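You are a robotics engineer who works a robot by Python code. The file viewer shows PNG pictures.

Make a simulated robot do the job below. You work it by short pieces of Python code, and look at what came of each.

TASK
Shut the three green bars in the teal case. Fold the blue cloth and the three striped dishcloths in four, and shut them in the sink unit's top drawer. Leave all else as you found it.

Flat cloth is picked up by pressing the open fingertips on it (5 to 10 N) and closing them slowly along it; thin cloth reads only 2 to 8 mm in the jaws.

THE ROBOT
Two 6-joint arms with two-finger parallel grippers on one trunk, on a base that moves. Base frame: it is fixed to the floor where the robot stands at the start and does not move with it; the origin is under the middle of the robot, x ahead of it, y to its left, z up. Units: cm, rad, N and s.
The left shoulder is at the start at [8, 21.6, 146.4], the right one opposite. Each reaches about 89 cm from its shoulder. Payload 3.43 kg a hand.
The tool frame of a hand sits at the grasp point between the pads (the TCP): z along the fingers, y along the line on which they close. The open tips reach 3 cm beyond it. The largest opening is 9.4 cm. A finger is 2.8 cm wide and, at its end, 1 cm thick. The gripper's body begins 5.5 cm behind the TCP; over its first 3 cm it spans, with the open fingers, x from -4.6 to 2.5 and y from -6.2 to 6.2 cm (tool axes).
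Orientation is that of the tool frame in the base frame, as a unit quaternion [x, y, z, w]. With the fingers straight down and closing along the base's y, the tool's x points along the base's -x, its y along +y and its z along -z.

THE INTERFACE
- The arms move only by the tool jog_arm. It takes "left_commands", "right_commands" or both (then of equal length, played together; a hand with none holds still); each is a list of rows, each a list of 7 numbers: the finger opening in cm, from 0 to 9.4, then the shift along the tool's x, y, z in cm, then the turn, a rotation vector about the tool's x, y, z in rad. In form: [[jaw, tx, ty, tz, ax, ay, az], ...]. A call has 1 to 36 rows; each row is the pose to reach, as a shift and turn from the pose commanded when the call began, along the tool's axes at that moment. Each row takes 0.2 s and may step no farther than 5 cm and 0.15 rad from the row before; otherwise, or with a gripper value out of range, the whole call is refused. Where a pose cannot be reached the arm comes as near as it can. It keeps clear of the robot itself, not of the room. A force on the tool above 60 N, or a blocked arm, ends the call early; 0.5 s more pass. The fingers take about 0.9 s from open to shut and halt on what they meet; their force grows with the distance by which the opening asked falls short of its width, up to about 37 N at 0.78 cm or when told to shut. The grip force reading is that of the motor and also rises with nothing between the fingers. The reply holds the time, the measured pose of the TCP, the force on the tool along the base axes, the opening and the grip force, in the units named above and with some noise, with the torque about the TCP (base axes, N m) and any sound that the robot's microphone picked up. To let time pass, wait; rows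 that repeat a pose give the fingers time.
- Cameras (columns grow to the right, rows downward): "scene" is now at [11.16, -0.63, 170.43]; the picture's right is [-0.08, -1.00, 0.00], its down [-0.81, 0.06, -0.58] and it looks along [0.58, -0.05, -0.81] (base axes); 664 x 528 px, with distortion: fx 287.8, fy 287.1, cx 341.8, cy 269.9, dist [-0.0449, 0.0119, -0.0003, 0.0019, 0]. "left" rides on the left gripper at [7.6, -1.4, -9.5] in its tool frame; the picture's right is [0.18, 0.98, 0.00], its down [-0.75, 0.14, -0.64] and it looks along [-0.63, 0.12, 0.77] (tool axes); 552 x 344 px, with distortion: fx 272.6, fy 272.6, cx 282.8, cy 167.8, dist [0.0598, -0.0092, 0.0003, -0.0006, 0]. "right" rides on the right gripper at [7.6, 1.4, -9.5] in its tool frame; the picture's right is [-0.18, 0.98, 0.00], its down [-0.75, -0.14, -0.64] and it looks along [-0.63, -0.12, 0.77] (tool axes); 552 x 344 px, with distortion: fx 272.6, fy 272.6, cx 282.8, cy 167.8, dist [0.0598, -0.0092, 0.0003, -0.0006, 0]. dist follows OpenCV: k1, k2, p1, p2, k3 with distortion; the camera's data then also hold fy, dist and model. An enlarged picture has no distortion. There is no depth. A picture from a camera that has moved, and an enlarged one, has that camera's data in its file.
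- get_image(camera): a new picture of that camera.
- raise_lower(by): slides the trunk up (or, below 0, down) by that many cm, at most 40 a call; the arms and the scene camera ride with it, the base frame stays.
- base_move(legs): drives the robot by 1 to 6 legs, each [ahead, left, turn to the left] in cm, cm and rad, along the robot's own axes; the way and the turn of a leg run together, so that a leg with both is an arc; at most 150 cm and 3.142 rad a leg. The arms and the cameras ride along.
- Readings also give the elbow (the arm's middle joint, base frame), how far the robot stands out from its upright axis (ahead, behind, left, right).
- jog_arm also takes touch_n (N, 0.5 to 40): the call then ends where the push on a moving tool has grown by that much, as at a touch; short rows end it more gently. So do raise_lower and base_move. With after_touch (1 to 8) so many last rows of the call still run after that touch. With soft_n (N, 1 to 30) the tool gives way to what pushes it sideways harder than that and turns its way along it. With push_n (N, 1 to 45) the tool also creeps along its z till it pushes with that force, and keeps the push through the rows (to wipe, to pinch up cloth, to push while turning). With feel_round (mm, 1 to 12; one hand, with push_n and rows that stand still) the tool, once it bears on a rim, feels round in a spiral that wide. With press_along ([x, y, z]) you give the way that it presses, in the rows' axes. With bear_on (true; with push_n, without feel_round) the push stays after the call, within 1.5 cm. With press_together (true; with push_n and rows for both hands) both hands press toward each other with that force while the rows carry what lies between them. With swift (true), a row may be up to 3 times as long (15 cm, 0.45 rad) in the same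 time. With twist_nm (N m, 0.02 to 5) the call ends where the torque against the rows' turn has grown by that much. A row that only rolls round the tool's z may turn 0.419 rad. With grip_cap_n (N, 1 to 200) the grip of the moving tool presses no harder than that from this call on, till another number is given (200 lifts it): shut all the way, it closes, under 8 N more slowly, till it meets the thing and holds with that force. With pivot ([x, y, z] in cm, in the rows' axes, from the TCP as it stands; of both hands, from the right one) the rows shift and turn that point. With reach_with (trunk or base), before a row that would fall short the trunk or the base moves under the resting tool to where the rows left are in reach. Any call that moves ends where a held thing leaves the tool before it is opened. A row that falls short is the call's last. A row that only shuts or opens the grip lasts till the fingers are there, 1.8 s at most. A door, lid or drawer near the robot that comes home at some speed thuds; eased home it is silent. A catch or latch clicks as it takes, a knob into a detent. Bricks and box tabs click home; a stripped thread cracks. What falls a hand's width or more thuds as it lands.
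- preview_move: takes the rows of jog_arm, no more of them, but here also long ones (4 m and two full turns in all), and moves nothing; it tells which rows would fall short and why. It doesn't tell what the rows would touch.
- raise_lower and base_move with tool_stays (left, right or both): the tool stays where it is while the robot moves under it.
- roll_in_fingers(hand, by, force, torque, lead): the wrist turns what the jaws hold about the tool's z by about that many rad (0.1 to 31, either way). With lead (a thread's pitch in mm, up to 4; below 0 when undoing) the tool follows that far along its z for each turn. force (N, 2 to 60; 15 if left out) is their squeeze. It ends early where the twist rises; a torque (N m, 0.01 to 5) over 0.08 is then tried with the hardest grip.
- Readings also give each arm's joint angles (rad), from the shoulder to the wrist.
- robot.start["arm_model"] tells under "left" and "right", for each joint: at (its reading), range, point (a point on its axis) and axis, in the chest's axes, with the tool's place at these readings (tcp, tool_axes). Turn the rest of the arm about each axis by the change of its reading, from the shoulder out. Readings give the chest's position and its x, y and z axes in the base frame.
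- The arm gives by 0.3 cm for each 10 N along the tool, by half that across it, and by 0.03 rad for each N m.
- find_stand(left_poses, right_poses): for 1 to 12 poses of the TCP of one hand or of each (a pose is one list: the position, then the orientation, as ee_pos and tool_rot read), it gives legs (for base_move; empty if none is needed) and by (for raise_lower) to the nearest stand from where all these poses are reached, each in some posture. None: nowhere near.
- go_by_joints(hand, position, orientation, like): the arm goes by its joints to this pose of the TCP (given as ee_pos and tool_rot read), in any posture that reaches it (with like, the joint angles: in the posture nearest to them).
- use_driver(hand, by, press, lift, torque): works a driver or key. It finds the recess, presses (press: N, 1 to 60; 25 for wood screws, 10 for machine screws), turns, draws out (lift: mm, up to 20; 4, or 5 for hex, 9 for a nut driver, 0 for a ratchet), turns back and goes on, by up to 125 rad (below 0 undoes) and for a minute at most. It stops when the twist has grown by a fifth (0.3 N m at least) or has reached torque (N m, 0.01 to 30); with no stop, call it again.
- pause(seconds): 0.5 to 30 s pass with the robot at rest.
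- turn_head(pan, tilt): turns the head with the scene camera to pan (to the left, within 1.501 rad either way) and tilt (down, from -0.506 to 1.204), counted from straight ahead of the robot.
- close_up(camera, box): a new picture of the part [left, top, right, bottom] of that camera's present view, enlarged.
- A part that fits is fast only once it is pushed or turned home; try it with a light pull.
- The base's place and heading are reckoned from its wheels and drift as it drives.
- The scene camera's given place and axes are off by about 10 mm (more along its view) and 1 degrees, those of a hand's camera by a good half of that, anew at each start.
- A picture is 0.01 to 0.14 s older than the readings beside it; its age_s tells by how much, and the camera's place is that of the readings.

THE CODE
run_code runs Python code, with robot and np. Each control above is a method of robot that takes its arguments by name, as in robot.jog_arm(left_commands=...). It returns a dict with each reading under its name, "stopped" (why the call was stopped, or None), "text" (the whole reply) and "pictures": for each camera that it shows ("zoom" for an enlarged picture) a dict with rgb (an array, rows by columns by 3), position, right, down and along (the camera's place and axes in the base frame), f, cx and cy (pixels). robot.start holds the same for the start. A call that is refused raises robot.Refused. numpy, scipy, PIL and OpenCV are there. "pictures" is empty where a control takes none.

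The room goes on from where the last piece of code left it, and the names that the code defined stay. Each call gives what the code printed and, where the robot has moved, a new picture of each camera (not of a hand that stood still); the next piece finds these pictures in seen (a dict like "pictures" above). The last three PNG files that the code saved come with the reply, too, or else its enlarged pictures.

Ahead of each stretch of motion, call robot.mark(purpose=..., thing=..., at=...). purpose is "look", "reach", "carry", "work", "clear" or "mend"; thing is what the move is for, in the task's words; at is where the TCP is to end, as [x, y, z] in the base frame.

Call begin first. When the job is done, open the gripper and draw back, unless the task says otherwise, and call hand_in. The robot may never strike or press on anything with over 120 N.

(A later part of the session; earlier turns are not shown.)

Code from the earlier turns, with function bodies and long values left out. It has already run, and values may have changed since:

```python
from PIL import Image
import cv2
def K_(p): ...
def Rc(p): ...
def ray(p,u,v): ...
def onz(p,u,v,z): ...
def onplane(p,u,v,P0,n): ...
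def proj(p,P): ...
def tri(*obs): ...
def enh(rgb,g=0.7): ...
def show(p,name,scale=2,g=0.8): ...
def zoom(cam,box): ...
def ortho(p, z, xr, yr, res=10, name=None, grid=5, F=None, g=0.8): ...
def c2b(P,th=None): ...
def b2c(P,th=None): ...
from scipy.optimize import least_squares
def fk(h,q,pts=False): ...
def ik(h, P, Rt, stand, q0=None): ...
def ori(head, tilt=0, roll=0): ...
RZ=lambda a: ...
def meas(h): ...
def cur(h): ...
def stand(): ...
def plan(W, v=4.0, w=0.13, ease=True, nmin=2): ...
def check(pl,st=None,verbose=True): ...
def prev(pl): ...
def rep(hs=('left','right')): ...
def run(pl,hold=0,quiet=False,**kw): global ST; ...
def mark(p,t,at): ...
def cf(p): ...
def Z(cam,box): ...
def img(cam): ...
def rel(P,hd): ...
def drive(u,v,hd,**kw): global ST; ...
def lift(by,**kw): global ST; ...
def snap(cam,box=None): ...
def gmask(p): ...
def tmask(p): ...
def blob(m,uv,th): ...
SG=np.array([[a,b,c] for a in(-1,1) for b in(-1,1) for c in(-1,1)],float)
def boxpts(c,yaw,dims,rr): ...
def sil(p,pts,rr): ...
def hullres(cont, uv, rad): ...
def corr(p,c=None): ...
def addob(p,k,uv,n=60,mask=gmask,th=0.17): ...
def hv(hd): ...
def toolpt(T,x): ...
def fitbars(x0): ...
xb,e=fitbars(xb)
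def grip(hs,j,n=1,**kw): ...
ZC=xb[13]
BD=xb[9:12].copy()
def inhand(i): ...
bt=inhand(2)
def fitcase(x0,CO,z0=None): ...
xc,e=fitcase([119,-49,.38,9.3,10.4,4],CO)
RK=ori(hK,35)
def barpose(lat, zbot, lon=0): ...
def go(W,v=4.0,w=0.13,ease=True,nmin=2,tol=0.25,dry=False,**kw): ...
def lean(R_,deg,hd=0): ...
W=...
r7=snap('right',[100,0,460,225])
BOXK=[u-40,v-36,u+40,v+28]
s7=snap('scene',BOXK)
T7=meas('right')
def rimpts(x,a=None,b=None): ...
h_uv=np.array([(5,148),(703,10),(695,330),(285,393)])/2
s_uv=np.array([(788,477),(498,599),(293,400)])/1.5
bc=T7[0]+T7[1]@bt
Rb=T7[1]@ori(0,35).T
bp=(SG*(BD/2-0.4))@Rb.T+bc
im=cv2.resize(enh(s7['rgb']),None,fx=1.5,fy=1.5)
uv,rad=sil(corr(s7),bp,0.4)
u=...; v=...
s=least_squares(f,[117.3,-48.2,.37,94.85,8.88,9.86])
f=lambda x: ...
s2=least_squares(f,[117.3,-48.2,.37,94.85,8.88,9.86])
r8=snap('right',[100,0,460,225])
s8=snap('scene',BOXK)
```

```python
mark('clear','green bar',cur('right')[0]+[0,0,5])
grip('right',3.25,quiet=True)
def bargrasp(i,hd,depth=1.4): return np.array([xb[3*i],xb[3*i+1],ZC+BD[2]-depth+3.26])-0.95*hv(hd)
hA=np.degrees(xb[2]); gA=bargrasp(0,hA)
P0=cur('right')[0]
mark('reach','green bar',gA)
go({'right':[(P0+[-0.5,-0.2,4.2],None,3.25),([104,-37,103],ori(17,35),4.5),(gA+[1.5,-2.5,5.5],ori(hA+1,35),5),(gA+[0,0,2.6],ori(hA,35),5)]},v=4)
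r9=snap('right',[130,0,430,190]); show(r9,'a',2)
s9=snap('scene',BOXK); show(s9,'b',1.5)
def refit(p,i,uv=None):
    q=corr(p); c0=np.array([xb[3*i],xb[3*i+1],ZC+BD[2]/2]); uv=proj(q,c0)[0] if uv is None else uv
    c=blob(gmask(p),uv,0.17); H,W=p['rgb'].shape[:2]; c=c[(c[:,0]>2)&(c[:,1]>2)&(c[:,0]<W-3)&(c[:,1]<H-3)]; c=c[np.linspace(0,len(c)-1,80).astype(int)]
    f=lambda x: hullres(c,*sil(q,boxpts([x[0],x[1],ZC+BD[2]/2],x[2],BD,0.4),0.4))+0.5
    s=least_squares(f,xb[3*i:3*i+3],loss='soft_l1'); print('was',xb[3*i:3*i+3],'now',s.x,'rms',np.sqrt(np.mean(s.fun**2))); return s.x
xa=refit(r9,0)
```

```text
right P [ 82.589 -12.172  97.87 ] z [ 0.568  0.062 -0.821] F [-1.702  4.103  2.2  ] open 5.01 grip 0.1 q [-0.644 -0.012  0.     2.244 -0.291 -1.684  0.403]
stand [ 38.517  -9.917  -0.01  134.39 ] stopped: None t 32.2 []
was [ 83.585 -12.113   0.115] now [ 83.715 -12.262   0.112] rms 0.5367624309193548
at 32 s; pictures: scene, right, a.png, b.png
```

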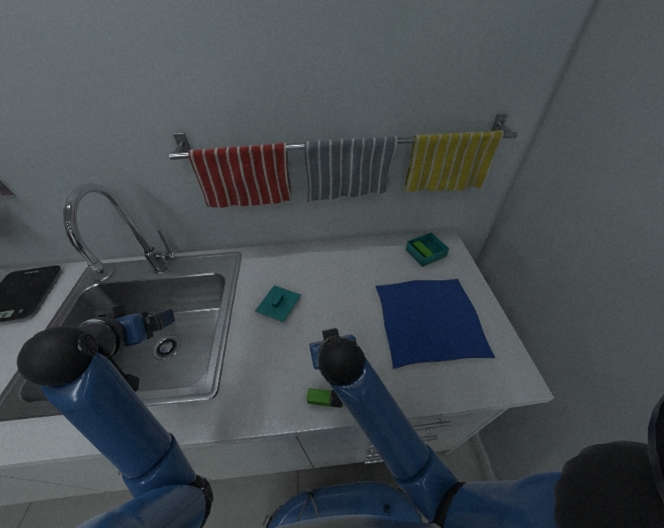

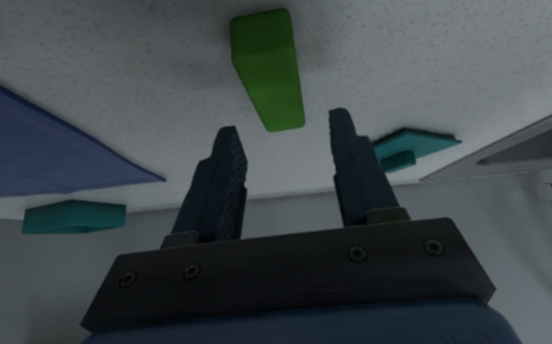

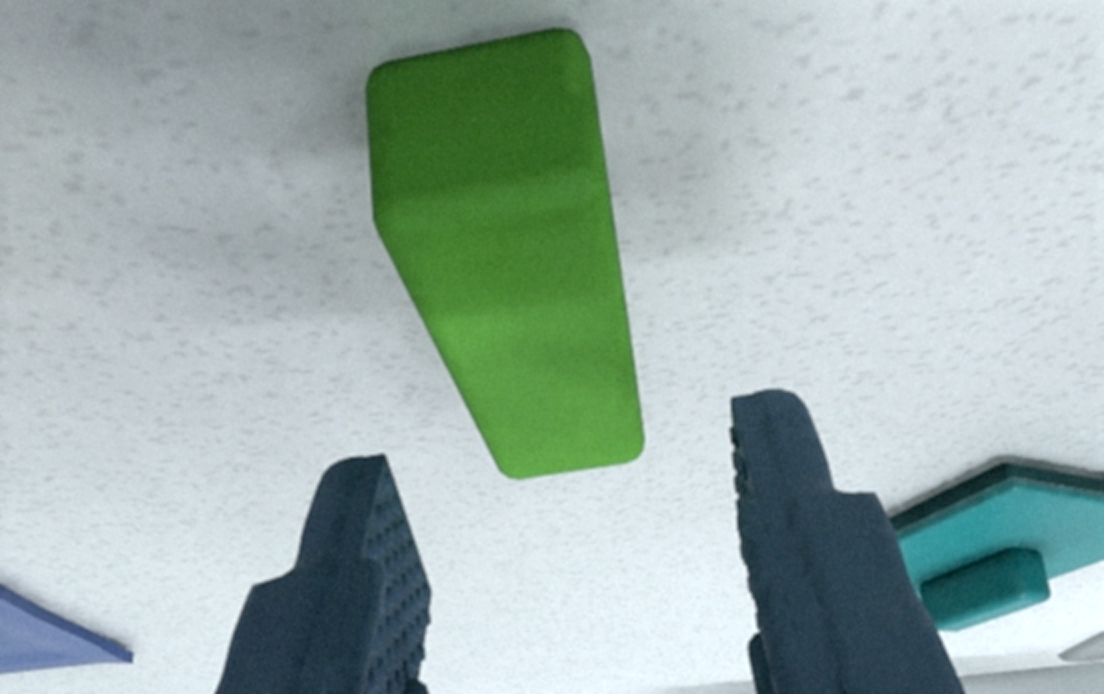

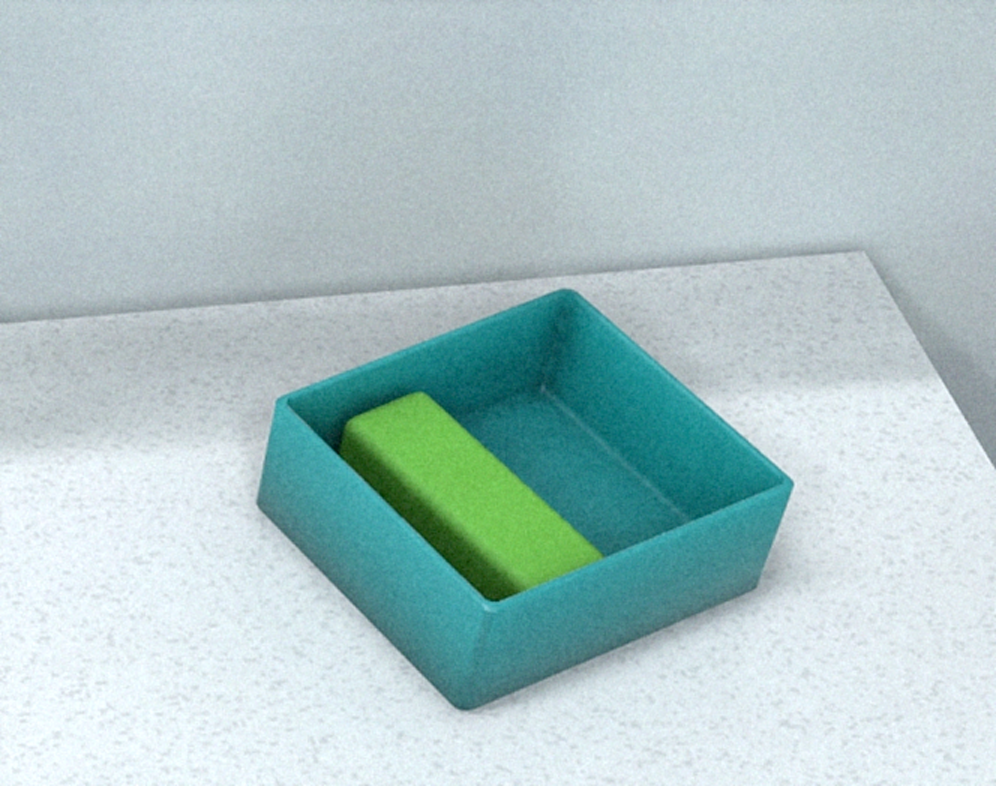

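```python
xb[0:3]=xa; hA=np.degrees(xb[2]); gA=bargrasp(0,hA,1.35)
go({'right':[(gA,ori(hA,35),4.6)]},v=1.3,quiet=True)
grip('right',0)
bt=inhand(0); bt[1]=0; print(bt)
tgt=barpose(-1.8,ZC+4.05+1.0)
mark('carry','green bar',barpose(0.5,ZC+1.6))
P0=cur('right')[0]
go({'right':[(P0+[1,-0.7,4],None,None),([102,-34,103],ori(17,35),None),(tgt+[-3,1,1.5],RK,None),(tgt,RK,None)]},v=4)
r7=snap('right',[100,0,460,225]); show(r7,'a',2)
s7=snap('scene',BOXK); show(s7,'b',1.5)
```

```text
right P [ 82.788 -12.324  95.3  ] z [ 0.566  0.068 -0.821] F [-3.106  2.192  1.5  ] open 2.83 grip 21.1 q [-0.634 -0.049  0.     2.192 -0.279 -1.595  0.422]
stand [ 38.507  -9.915  -0.01  134.39 ] stopped: None t 34.7 []
[1.042 0.    3.128]
right P [116.938 -50.343 100.1  ] z [ 0.531  0.206 -0.822] F [-3.639  2.678  0.4  ] open 2.83 grip 21.8 q [ 0.356  0.972  0.     0.712  0.415 -1.237 -0.782]
stand [ 38.523  -9.938  -0.01  134.39 ] stopped: None t 38.4 []
at 38 s; pictures: scene, right, a.png, b.png
```

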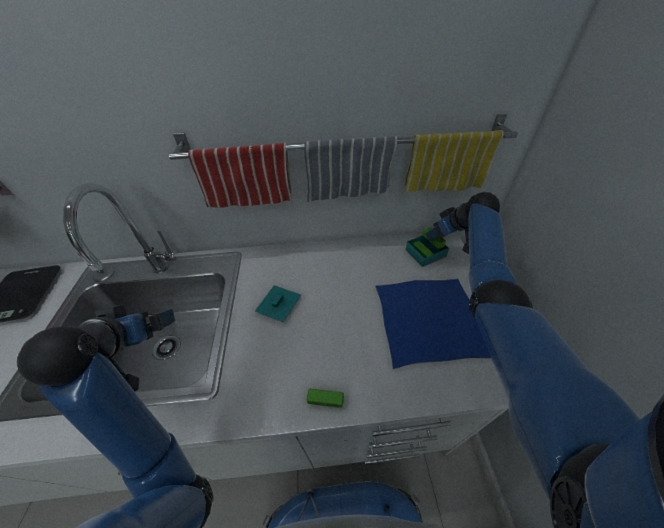

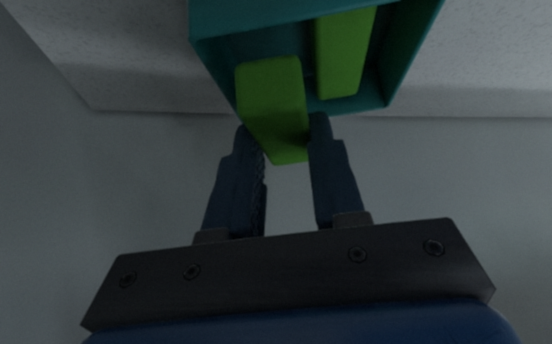

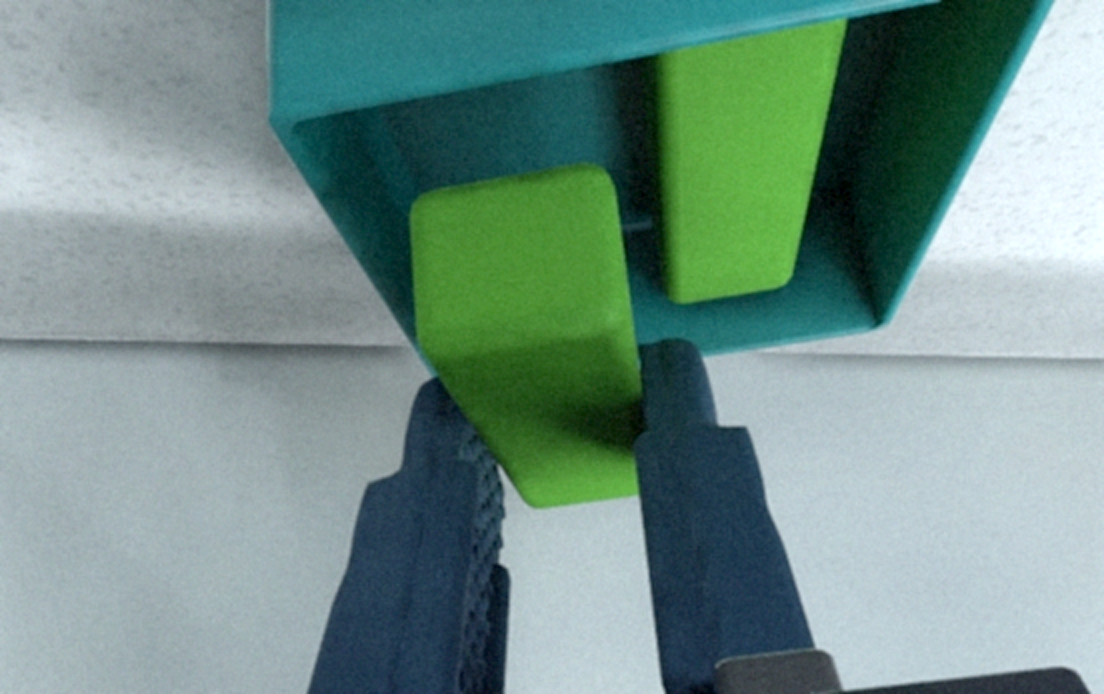

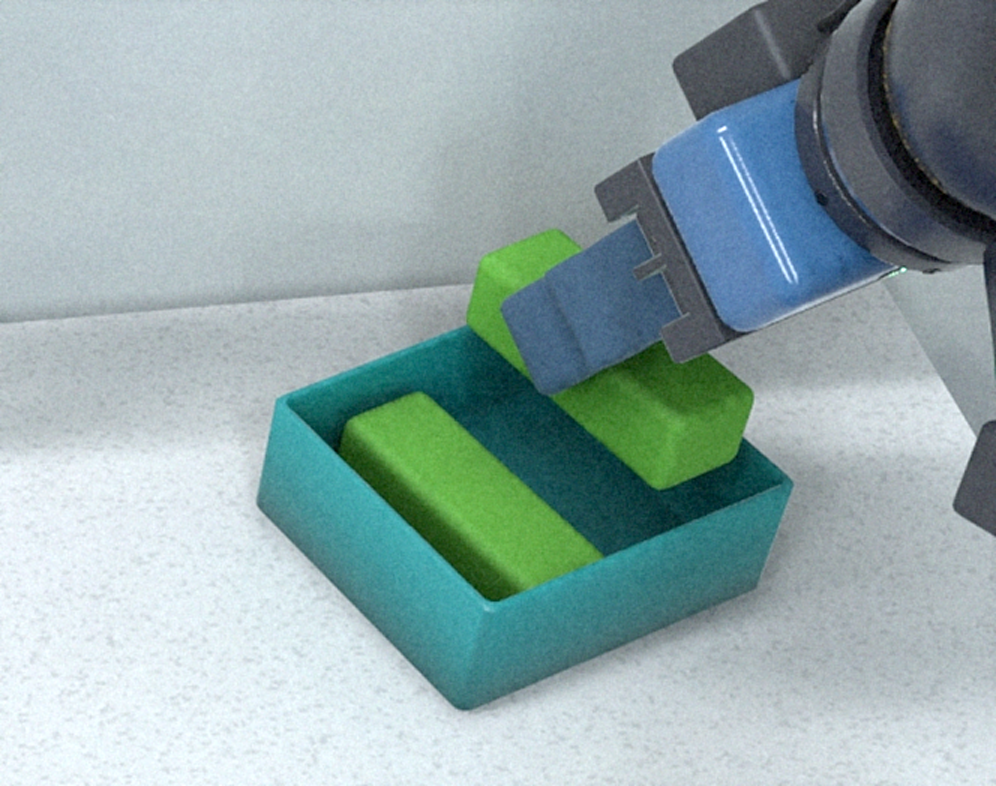

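```python
def casefit(p,uv,idx,sc):
    uv=np.array(uv)/sc
    f=lambda x:(proj(corr(p),rimpts(np.r_[x,94.87,8.88,9.87])[idx])-uv).ravel()
    s=least_squares(f,[117.1,-48.3,.37]); return s.x,np.abs(s.fun).max()
a,_=casefit(s7,[(781,480),(491,602),(288,403)],[0,1,2],1.5); b,_=casefit(s7,[(788,477),(498,599),(293,400)],[0,1,2],1.5)
print(a-b,casefit(r7,[(293,127),(880,320)],[0,2],2))
xc[:2]+=(a-b)[:2]; print(xc)
go({'right':[(barpose(-1.8,ZC+4.4),RK,None),(barpose(-1.7,ZC+1.9),RK,None),(barpose(-1.0,ZC+1.8),RK,None),(barpose(0.6,ZC+1.8),RK,None)]},v=0.9,touch_n=9)
r8=snap('right',[100,0,460,225]); show(r8,'a',2)
s8=snap('scene',BOXK); show(s8,'b',1.5)
```

```text
[-0.091  0.205 -0.001] (array([116.97 , -48.096,   0.36 ]), np.float64(1.1255779214035329))
[117.009 -48.145   0.371   9.37   10.339   4.035]
right P [115.954 -47.898  97.2  ] z [ 0.534  0.206 -0.82 ] F [-2.575  3.022  5.9  ] open 2.83 grip 21.0 q [ 0.326  0.88   0.     0.801  0.405 -1.222 -0.754]
stand [ 38.436  -9.915  -0.01  134.39 ] stopped: None t 41.1 []
at 41 s; pictures: scene, right, a.png, b.png
```

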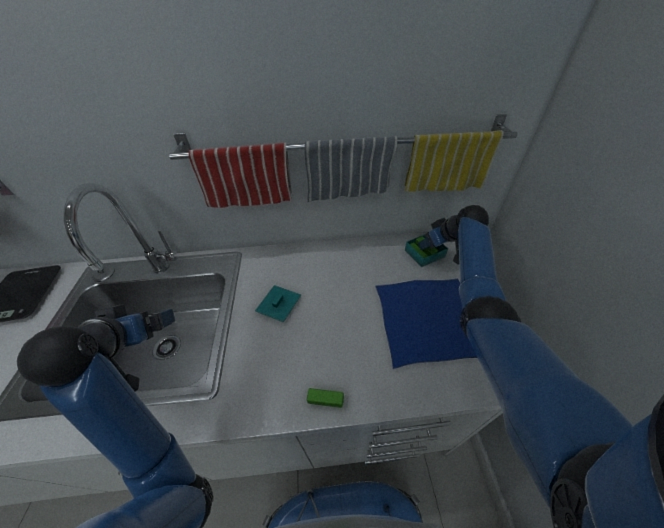

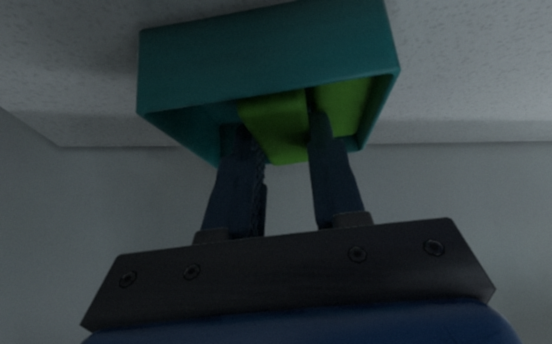

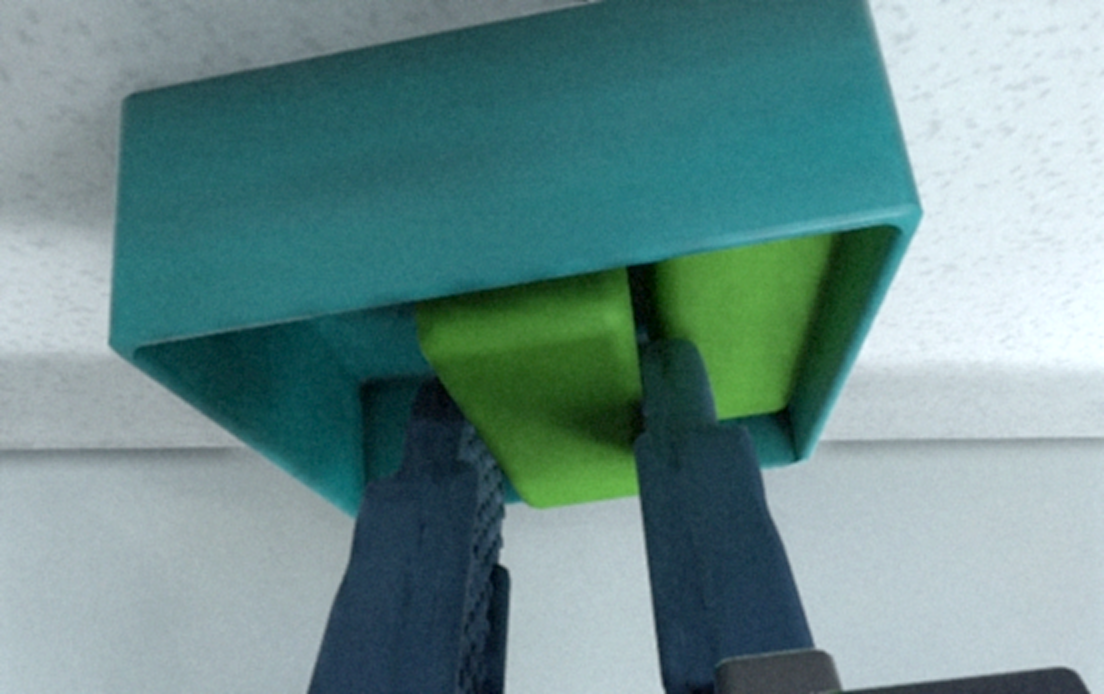

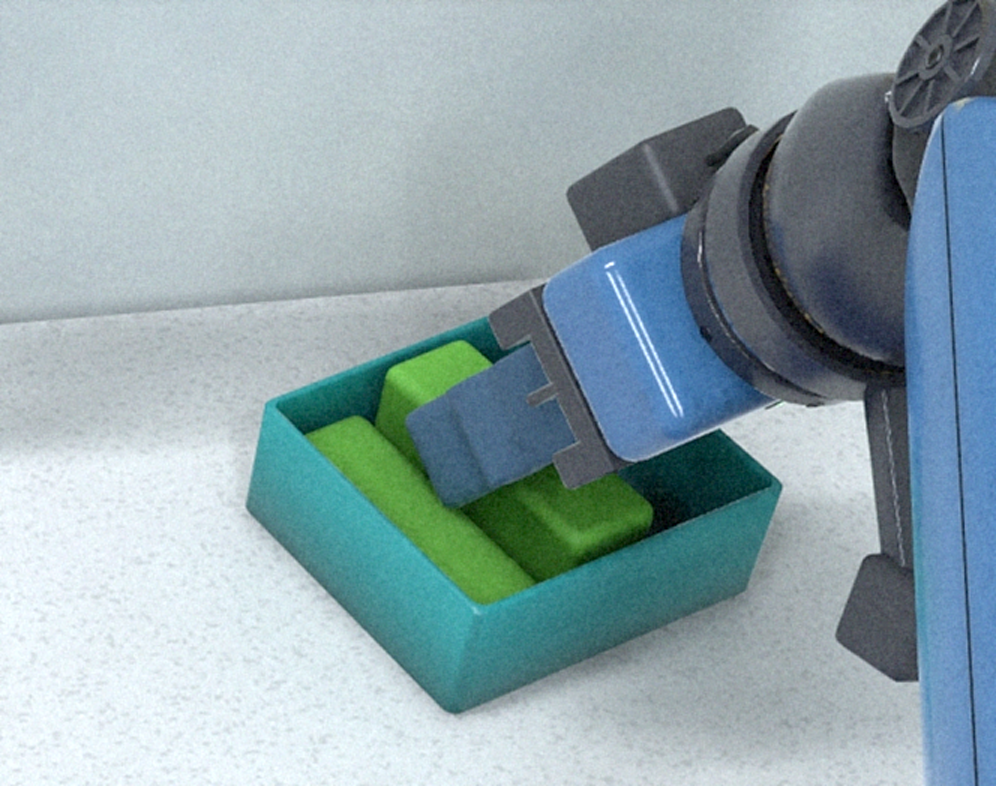

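```python
mark('clear','green bar',cur('right')[0]+[0,0,4])
grip('right',3.2,quiet=True)
hB=np.degrees(xb[5]); gB=bargrasp(1,hB,1.35)
P0=cur('right')[0]
mark('reach','green bar',gB)
W={'right':[(P0+[-0.3,-0.1,3.2],None,3.3),([102,-37,102],ori(28,35),4.5),(gB+[3.5,-3.5,4.5],ori(hB-8,35),5),(gB+[0,0,2.6],ori(hB,35),5)]}
go(W,v=4)
r9=snap('right',[130,0,430,190]); show(r9,'a',2)
s9=snap('scene',BOXK); show(s9,'b',1.5)
xa=refit(r9,1)
```

```text
right P [ 72.688 -10.433  97.98 ] z [ 0.132  0.558 -0.819] F [-2.848  2.557 -0.2  ] open 4.83 grip 0.2 q [-0.398 -0.147  0.     2.386  0.503 -1.819 -0.71 ]
stand [ 38.515  -9.927  -0.01  134.39 ] stopped: None t 46.3 []
was [72.955 -9.586  1.331] now [72.977 -9.611  1.332] rms 0.6222921181055122
at 46 s; pictures: scene, right, a.png, b.png
```

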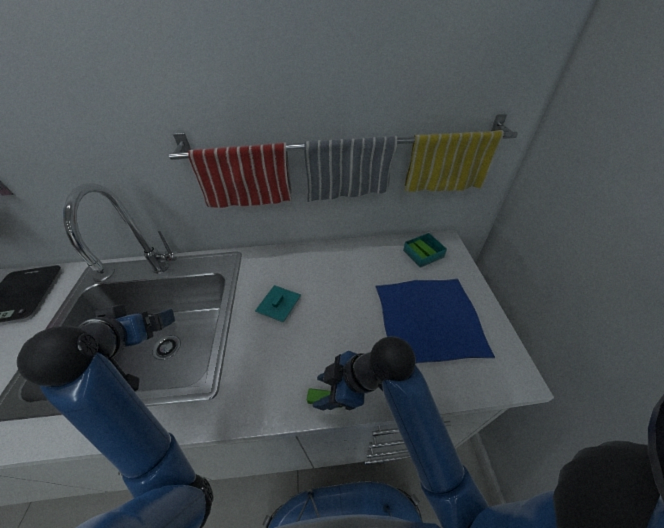

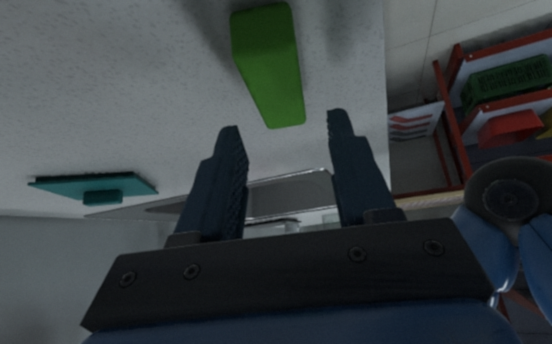

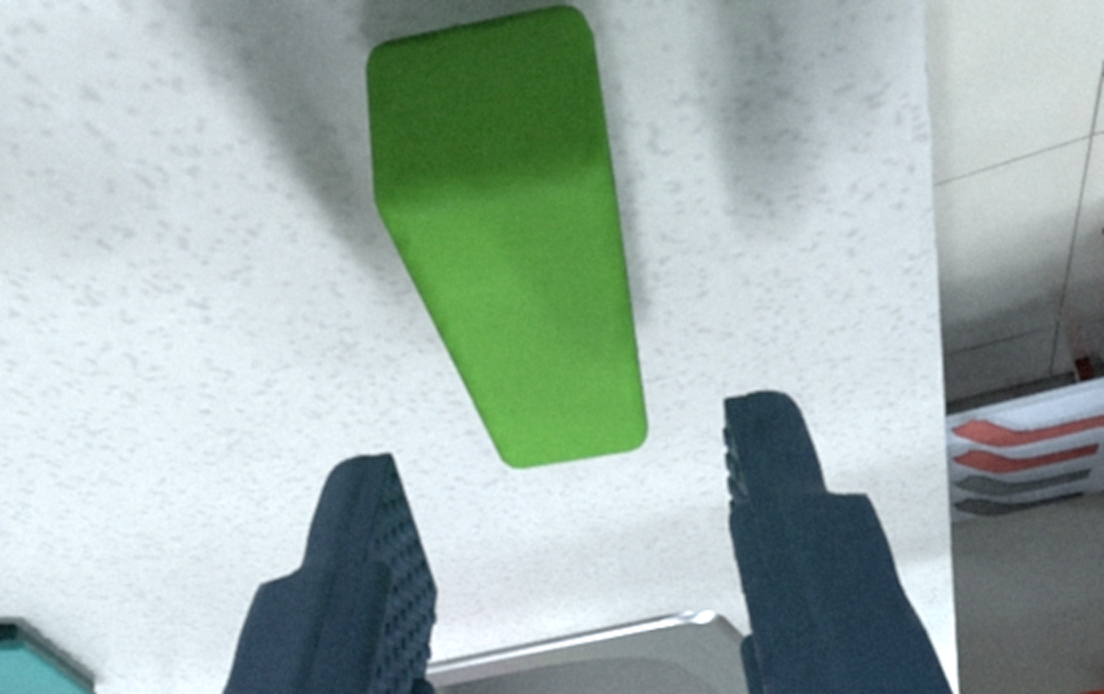

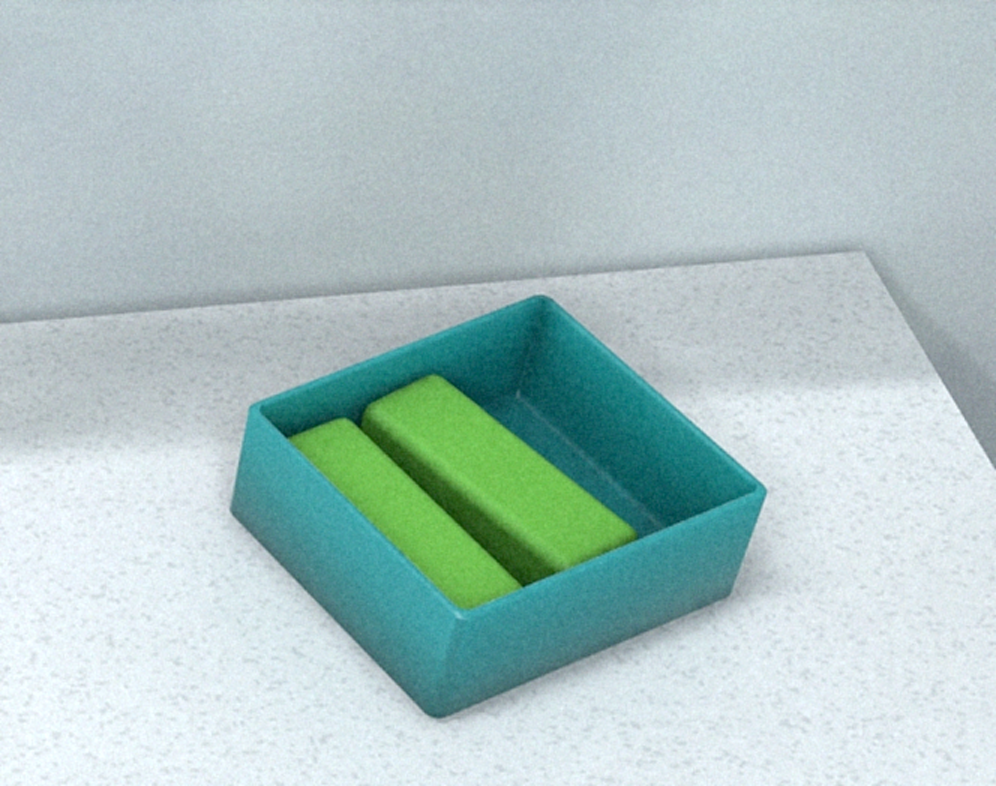

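```python
a,e=casefit(s9,[(754,488),(465,609),(261,408)],[0,1,2],1.5); print(a,e)
off=np.array([117.1,-48.35])-b[:2]; print('scene offset',off)
for uv in((440,377),(634,532),(352,420),(520,582),(372,402),(567,565)):
    X=onz(corr(s9),uv[0]/1.5,uv[1]/1.5,ZC+2.8)-np.r_[a[:2],0]; print(uv,'lon %.2f lat %.2f'%(X@hv(np.degrees(a[2])),X@hv(np.degrees(a[2])+90)))
xc[:2]=a[:2]+off
```

```text
[116.901 -47.099   0.358] 0.8884783555606077
scene offset [-0.051 -0.249]
(440, 377) lon 4.20 lat -1.40
(634, 532) lon -3.37 lat -2.03
(352, 420) lon 3.90 lat 1.93
(520, 582) lon -3.45 lat 1.95
(372, 402) lon 4.25 lat 0.97
(567, 565) lon -3.53 lat 0.42
at 46 s; pictures: none, as the robot has not moved
```

```python
xb[3:6]=xa; hB=np.degrees(xb[5])
def lowcorner(tl): t=np.radians(tl); return 3*np.cos(t)+1.4*np.sin(t), 3*np.sin(t)-1.4*np.cos(t)
dz,dx=lowcorner(43)
gB=np.array([xb[3],xb[4],ZC+BD[2]-1.1+dz])-(dx+0.1)*hv(hB)
go({'right':[(gB,ori(hB,43),4.5)]},v=1.3,quiet=True)
grip('right',0)
bt=inhand(1); bt[1]=0; print(bt)
hK=21.0; eA=hv(hK); eL=hv(hK+90); RK=ori(hK,34)
tgt=barpose(-3.25,ZC+4.05+1.4)
mark('carry','green bar',barpose(-3.1,ZC+2.7))
P0=cur('right')[0]
W={'right':[(P0+[1,-0.7,3.5],ori(hB-3,42),None),([100,-35,102],ori(30,38),None),(tgt+[-3,1.5,1.2],RK,None),(tgt,RK,None)]}
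go(W,v=4)
r7=snap('right',[100,0,460,225]); show(r7,'a',2)
s7=snap('scene',BOXK); show(s7,'b',1.5)
```

```text
right P [ 72.732 -10.672  95.54 ] z [ 0.156  0.663 -0.732] F [-3.912  2.214  0.5  ] open 2.83 grip 21.1 q [-0.314 -0.244  0.     2.323  0.627 -1.625 -0.845]
stand [ 38.487  -9.912  -0.01  134.39 ] stopped: None t 48.8 []
[1.52  0.    3.235]
right P [117.539 -50.516 100.87 ] z [ 0.519  0.202 -0.831] F [-2.628  3.333  0.7  ] open 2.83 grip 21.1 q [ 0.353  1.025  0.     0.637  0.407 -1.227 -0.78 ]
stand [ 38.504  -9.935  -0.01  134.39 ] stopped: None t 53.2 []
at 53 s; pictures: scene, right, a.png, b.png
```

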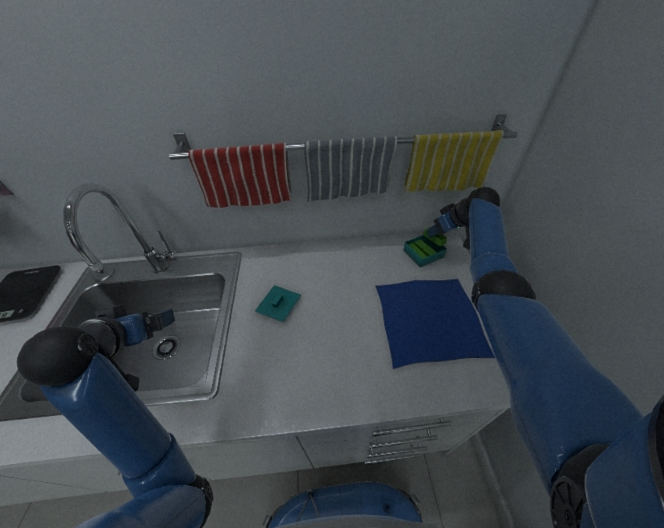

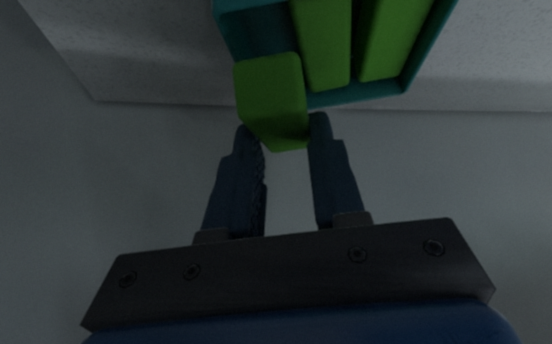

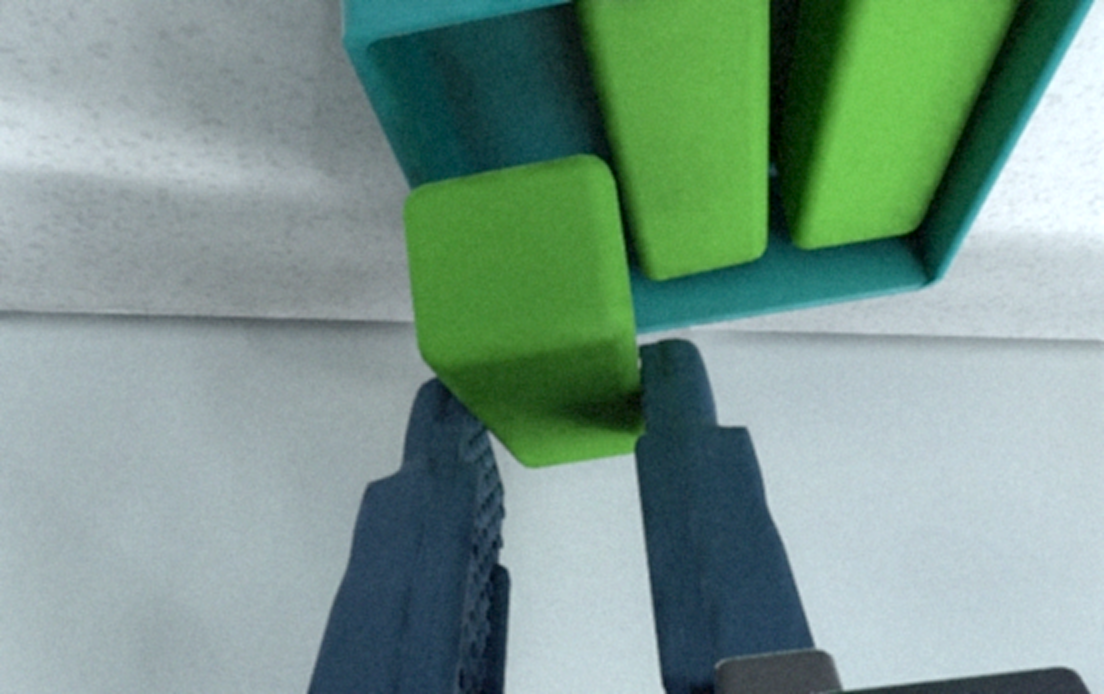

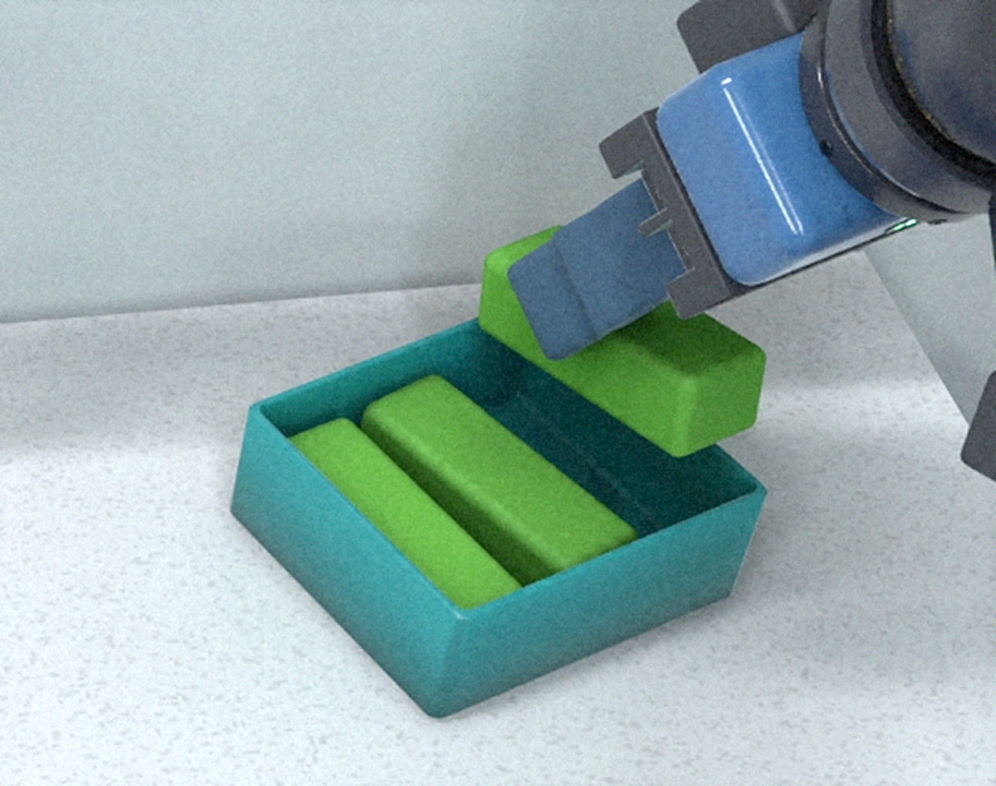

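```python
ah,e=casefit(r7,[(367,45),(931,277)],[0,2],2); print(ah,e,xc[:2])
xc[:2]=(xc[:2]+ah[:2])/2
zb_=ZC+2.0
p1=barpose(-3.25,ZC+4.6,-0.05); p2=barpose(-3.25,0,-0.05); p2[2]=98.2; p3=barpose(-2.85,0,-0.05); p3[2]=98.2
print(p1,p2,p3)
go({'right':[(p1,RK,None),(p2,RK,None),(p3,RK,None)]},v=0.7,touch_n=8)
r8=snap('right',[100,0,460,225]); show(r8,'a',2)
s8=snap('scene',BOXK); show(s8,'b',1.5)
```

```text
[116.777 -47.274   0.357] 0.9151805655902194 [116.85  -47.347]
[117.419 -50.56  100.268] [117.419 -50.56   98.2  ] [117.276 -50.186  98.2  ]
right P [117.352 -50.214  98.25 ] z [ 0.523  0.195 -0.83 ] F [-3.78   1.081  5.5  ] open 2.83 grip 22.0 q [ 0.349  1.009  0.     0.585  0.414 -1.155 -0.808]
stand [ 38.466  -9.919  -0.01  134.39 ] stopped: None t 55.2 []
at 55 s; pictures: scene, right, a.png, b.png
```

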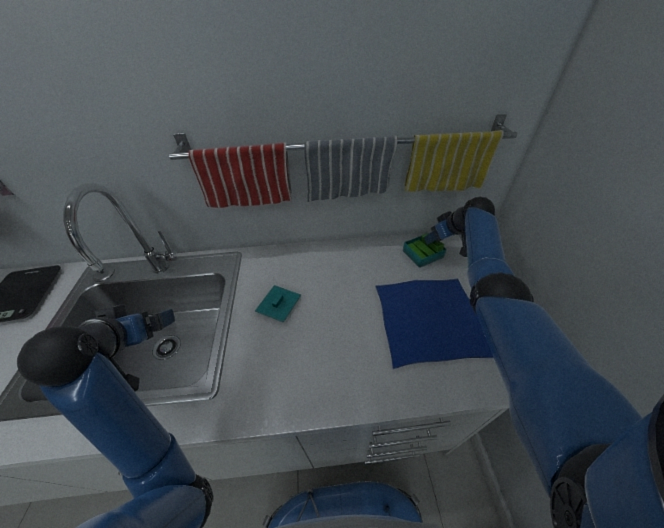

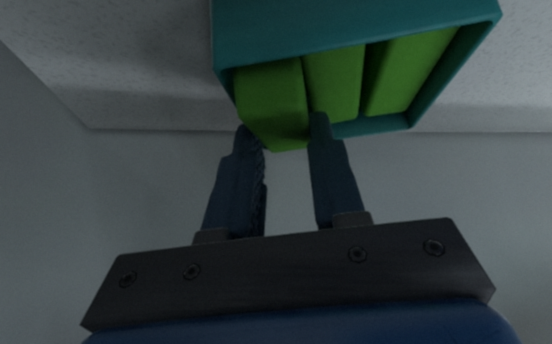

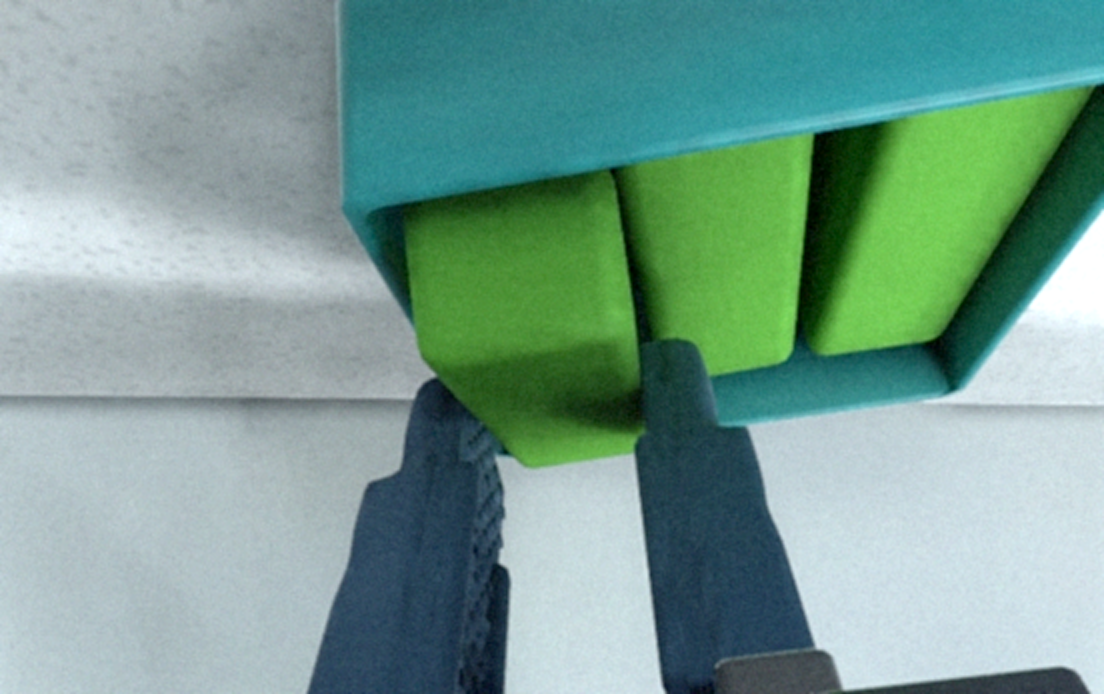

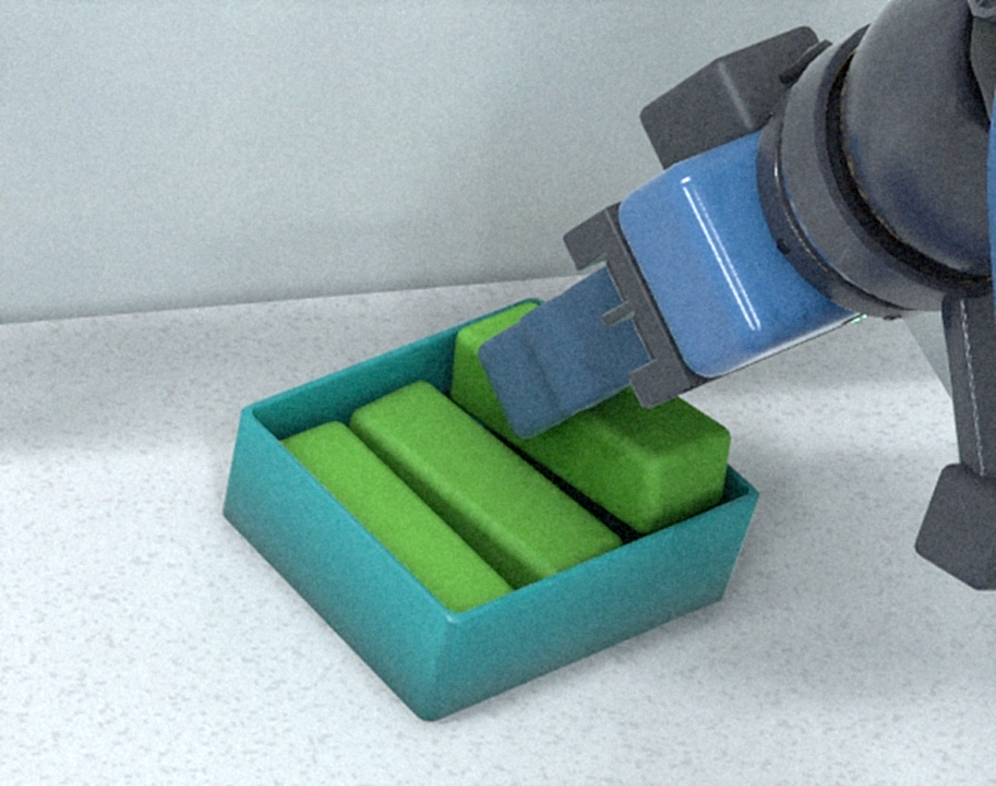

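```python
mark('clear','green bar',cur('right')[0])
grip('right',3.5)
s9=snap('scene',BOXK); show(s9,'a',1.5)
u,v=proj(img('scene'),[101.5,1.5,92])[0]; BOXL=[u-35,v-28,u+35,v+28]
l1=snap('scene',BOXL); show(l1,'b',1.5)
```

```text
right P [117.384 -50.199  98.26 ] z [ 0.525  0.194 -0.829] F [-3.692  2.989  2.2  ] open 3.52 grip 0.1 q [ 0.349  1.007  0.     0.59   0.412 -1.157 -0.808]
stand [ 38.497  -9.914  -0.01  134.39 ] stopped: None t 56.4 []
at 56 s; pictures: scene, right, a.png, b.png
```

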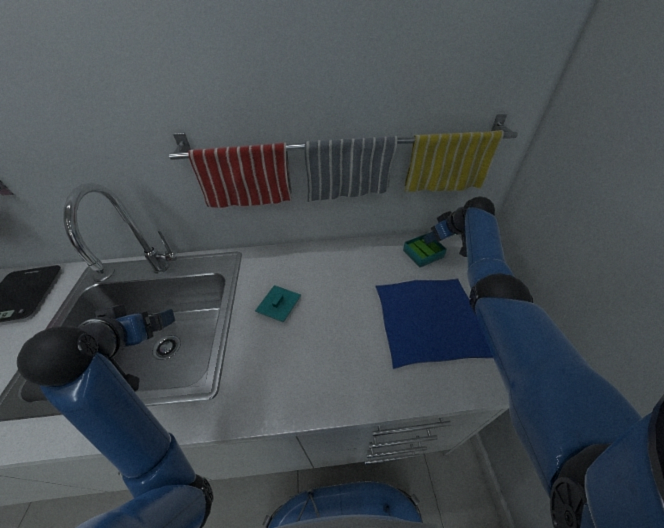

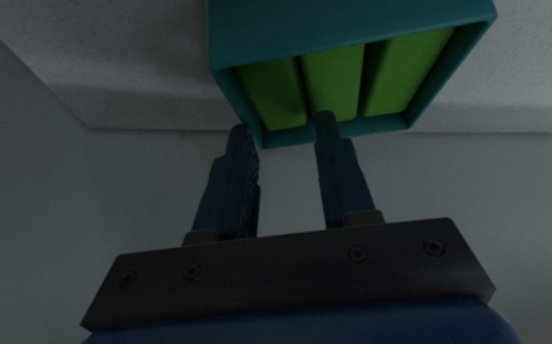

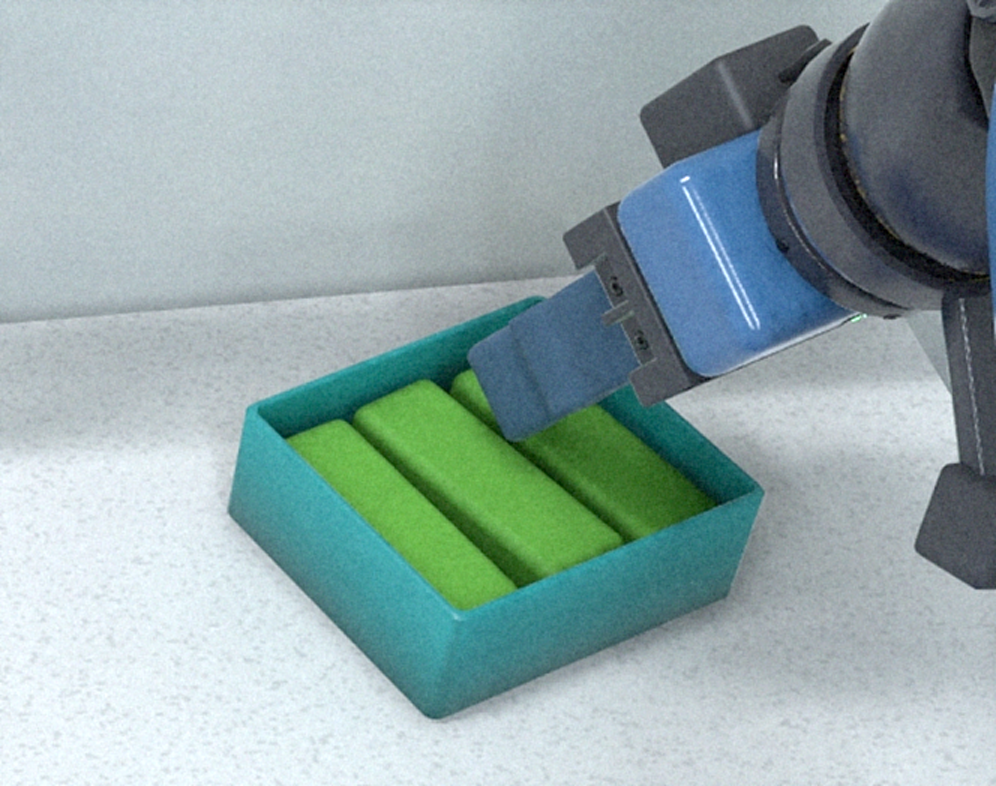

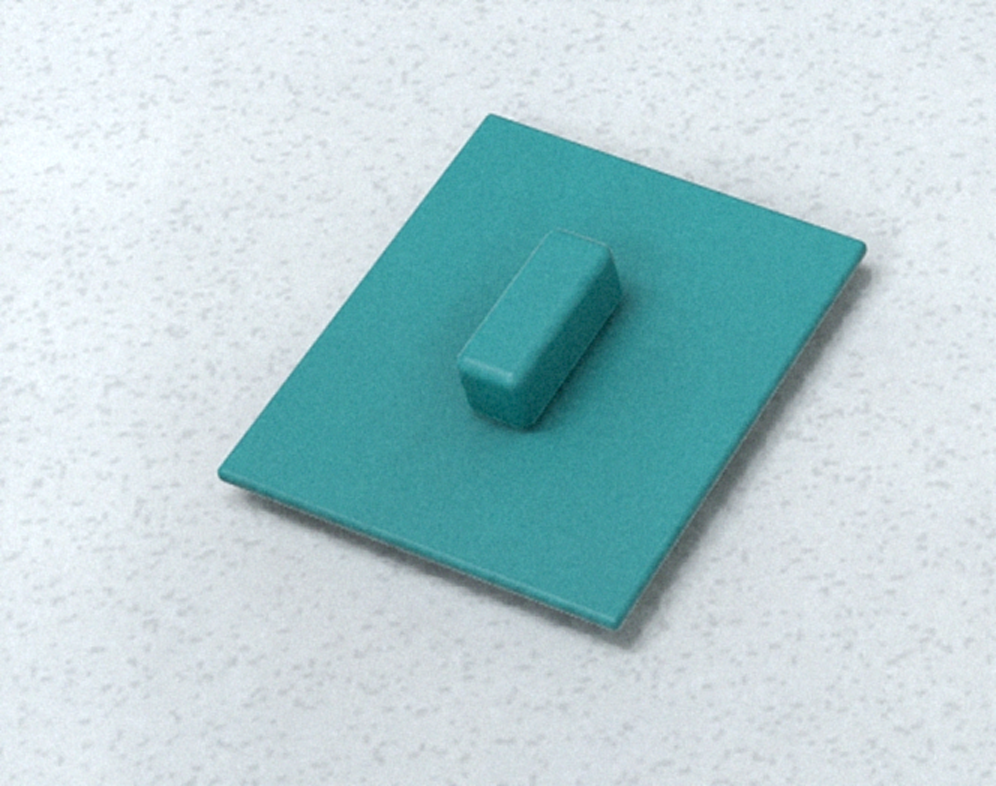

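```python
s9c=s9
LP=np.array([onz(corr(l1),u/1.5,v/1.5,ZC+1.1) for u,v in((217,471),(490,112),(868,243),(620,624))]); print(LP,[np.linalg.norm(LP[i]-LP[(i+1)%4]) for i in range(4)])
d=(LP[1]-LP[0])+(LP[2]-LP[3]); hLl=np.degrees(np.arctan2(d[1],d[0])); cL=LP.mean(0); print(cL,hLl)
for z in(2.6,2.9,3.2):
    Kn=np.array([onz(corr(l1),u/1.5,v/1.5,ZC+z) for u,v in((456,358),(552,226),(612,244),(516,378))]); print(z,Kn.mean(0),[round(np.linalg.norm(Kn[i]-Kn[(i+1)%4]),2) for i in range(4)])
hL=hLl+90; dz,dx=lowcorner(35)
gL=np.array([cL[0],cL[1],ZC+1.1+0.25+dz])-(dx+0.15)*hv(hL)
P0=cur('right')[0]
mark('reach','lid of the teal case',gL)
go({'right':[(P0+[-2,1,2.2],None,4),([104,-22,102],ori(42,35),5.5),(gL+[0,-2,4.5],ori(hL-2,35),6),(gL+[0,0,2.5],ori(hL,35),6)]},v=4)
r9=snap('right',[100,0,460,225]); show(r9,'a',2)
s9=snap('scene',BOXK); show(s9,'b',1.5)
```

```text
[[ 99.639   8.366  91.916]
 [108.605   3.131  91.916]
 [103.838  -5.058  91.916]
 [ 94.872   0.122  91.916]] [np.float64(10.382674866580558), np.float64(9.47522428601543), np.float64(10.354496214610814), np.float64(9.522401021181892)]
[101.739   1.64   91.916] -30.14860064693272
2.6 [102.023   1.732  93.416] [np.float64(3.73), np.float64(1.42), np.float64(3.76), np.float64(1.41)]
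2.9 [101.787   1.676  93.716] [np.float64(3.71), np.float64(1.41), np.float64(3.74), np.float64(1.4)]
3.2 [101.55    1.619  94.016] [np.float64(3.69), np.float64(1.41), np.float64(3.72), np.float64(1.39)]
right P [101.397   1.15   97.79 ] z [ 0.279  0.496 -0.822] F [-2.362  3.09   2.4  ] open 5.82 grip 0.1 q [-0.438  0.595  0.     1.353  0.344 -1.443 -0.571]
stand [ 38.517  -9.917  -0.01  134.39 ] stopped: None t 60.2 []
at 60 s; pictures: scene, right, a.png, b.png
```

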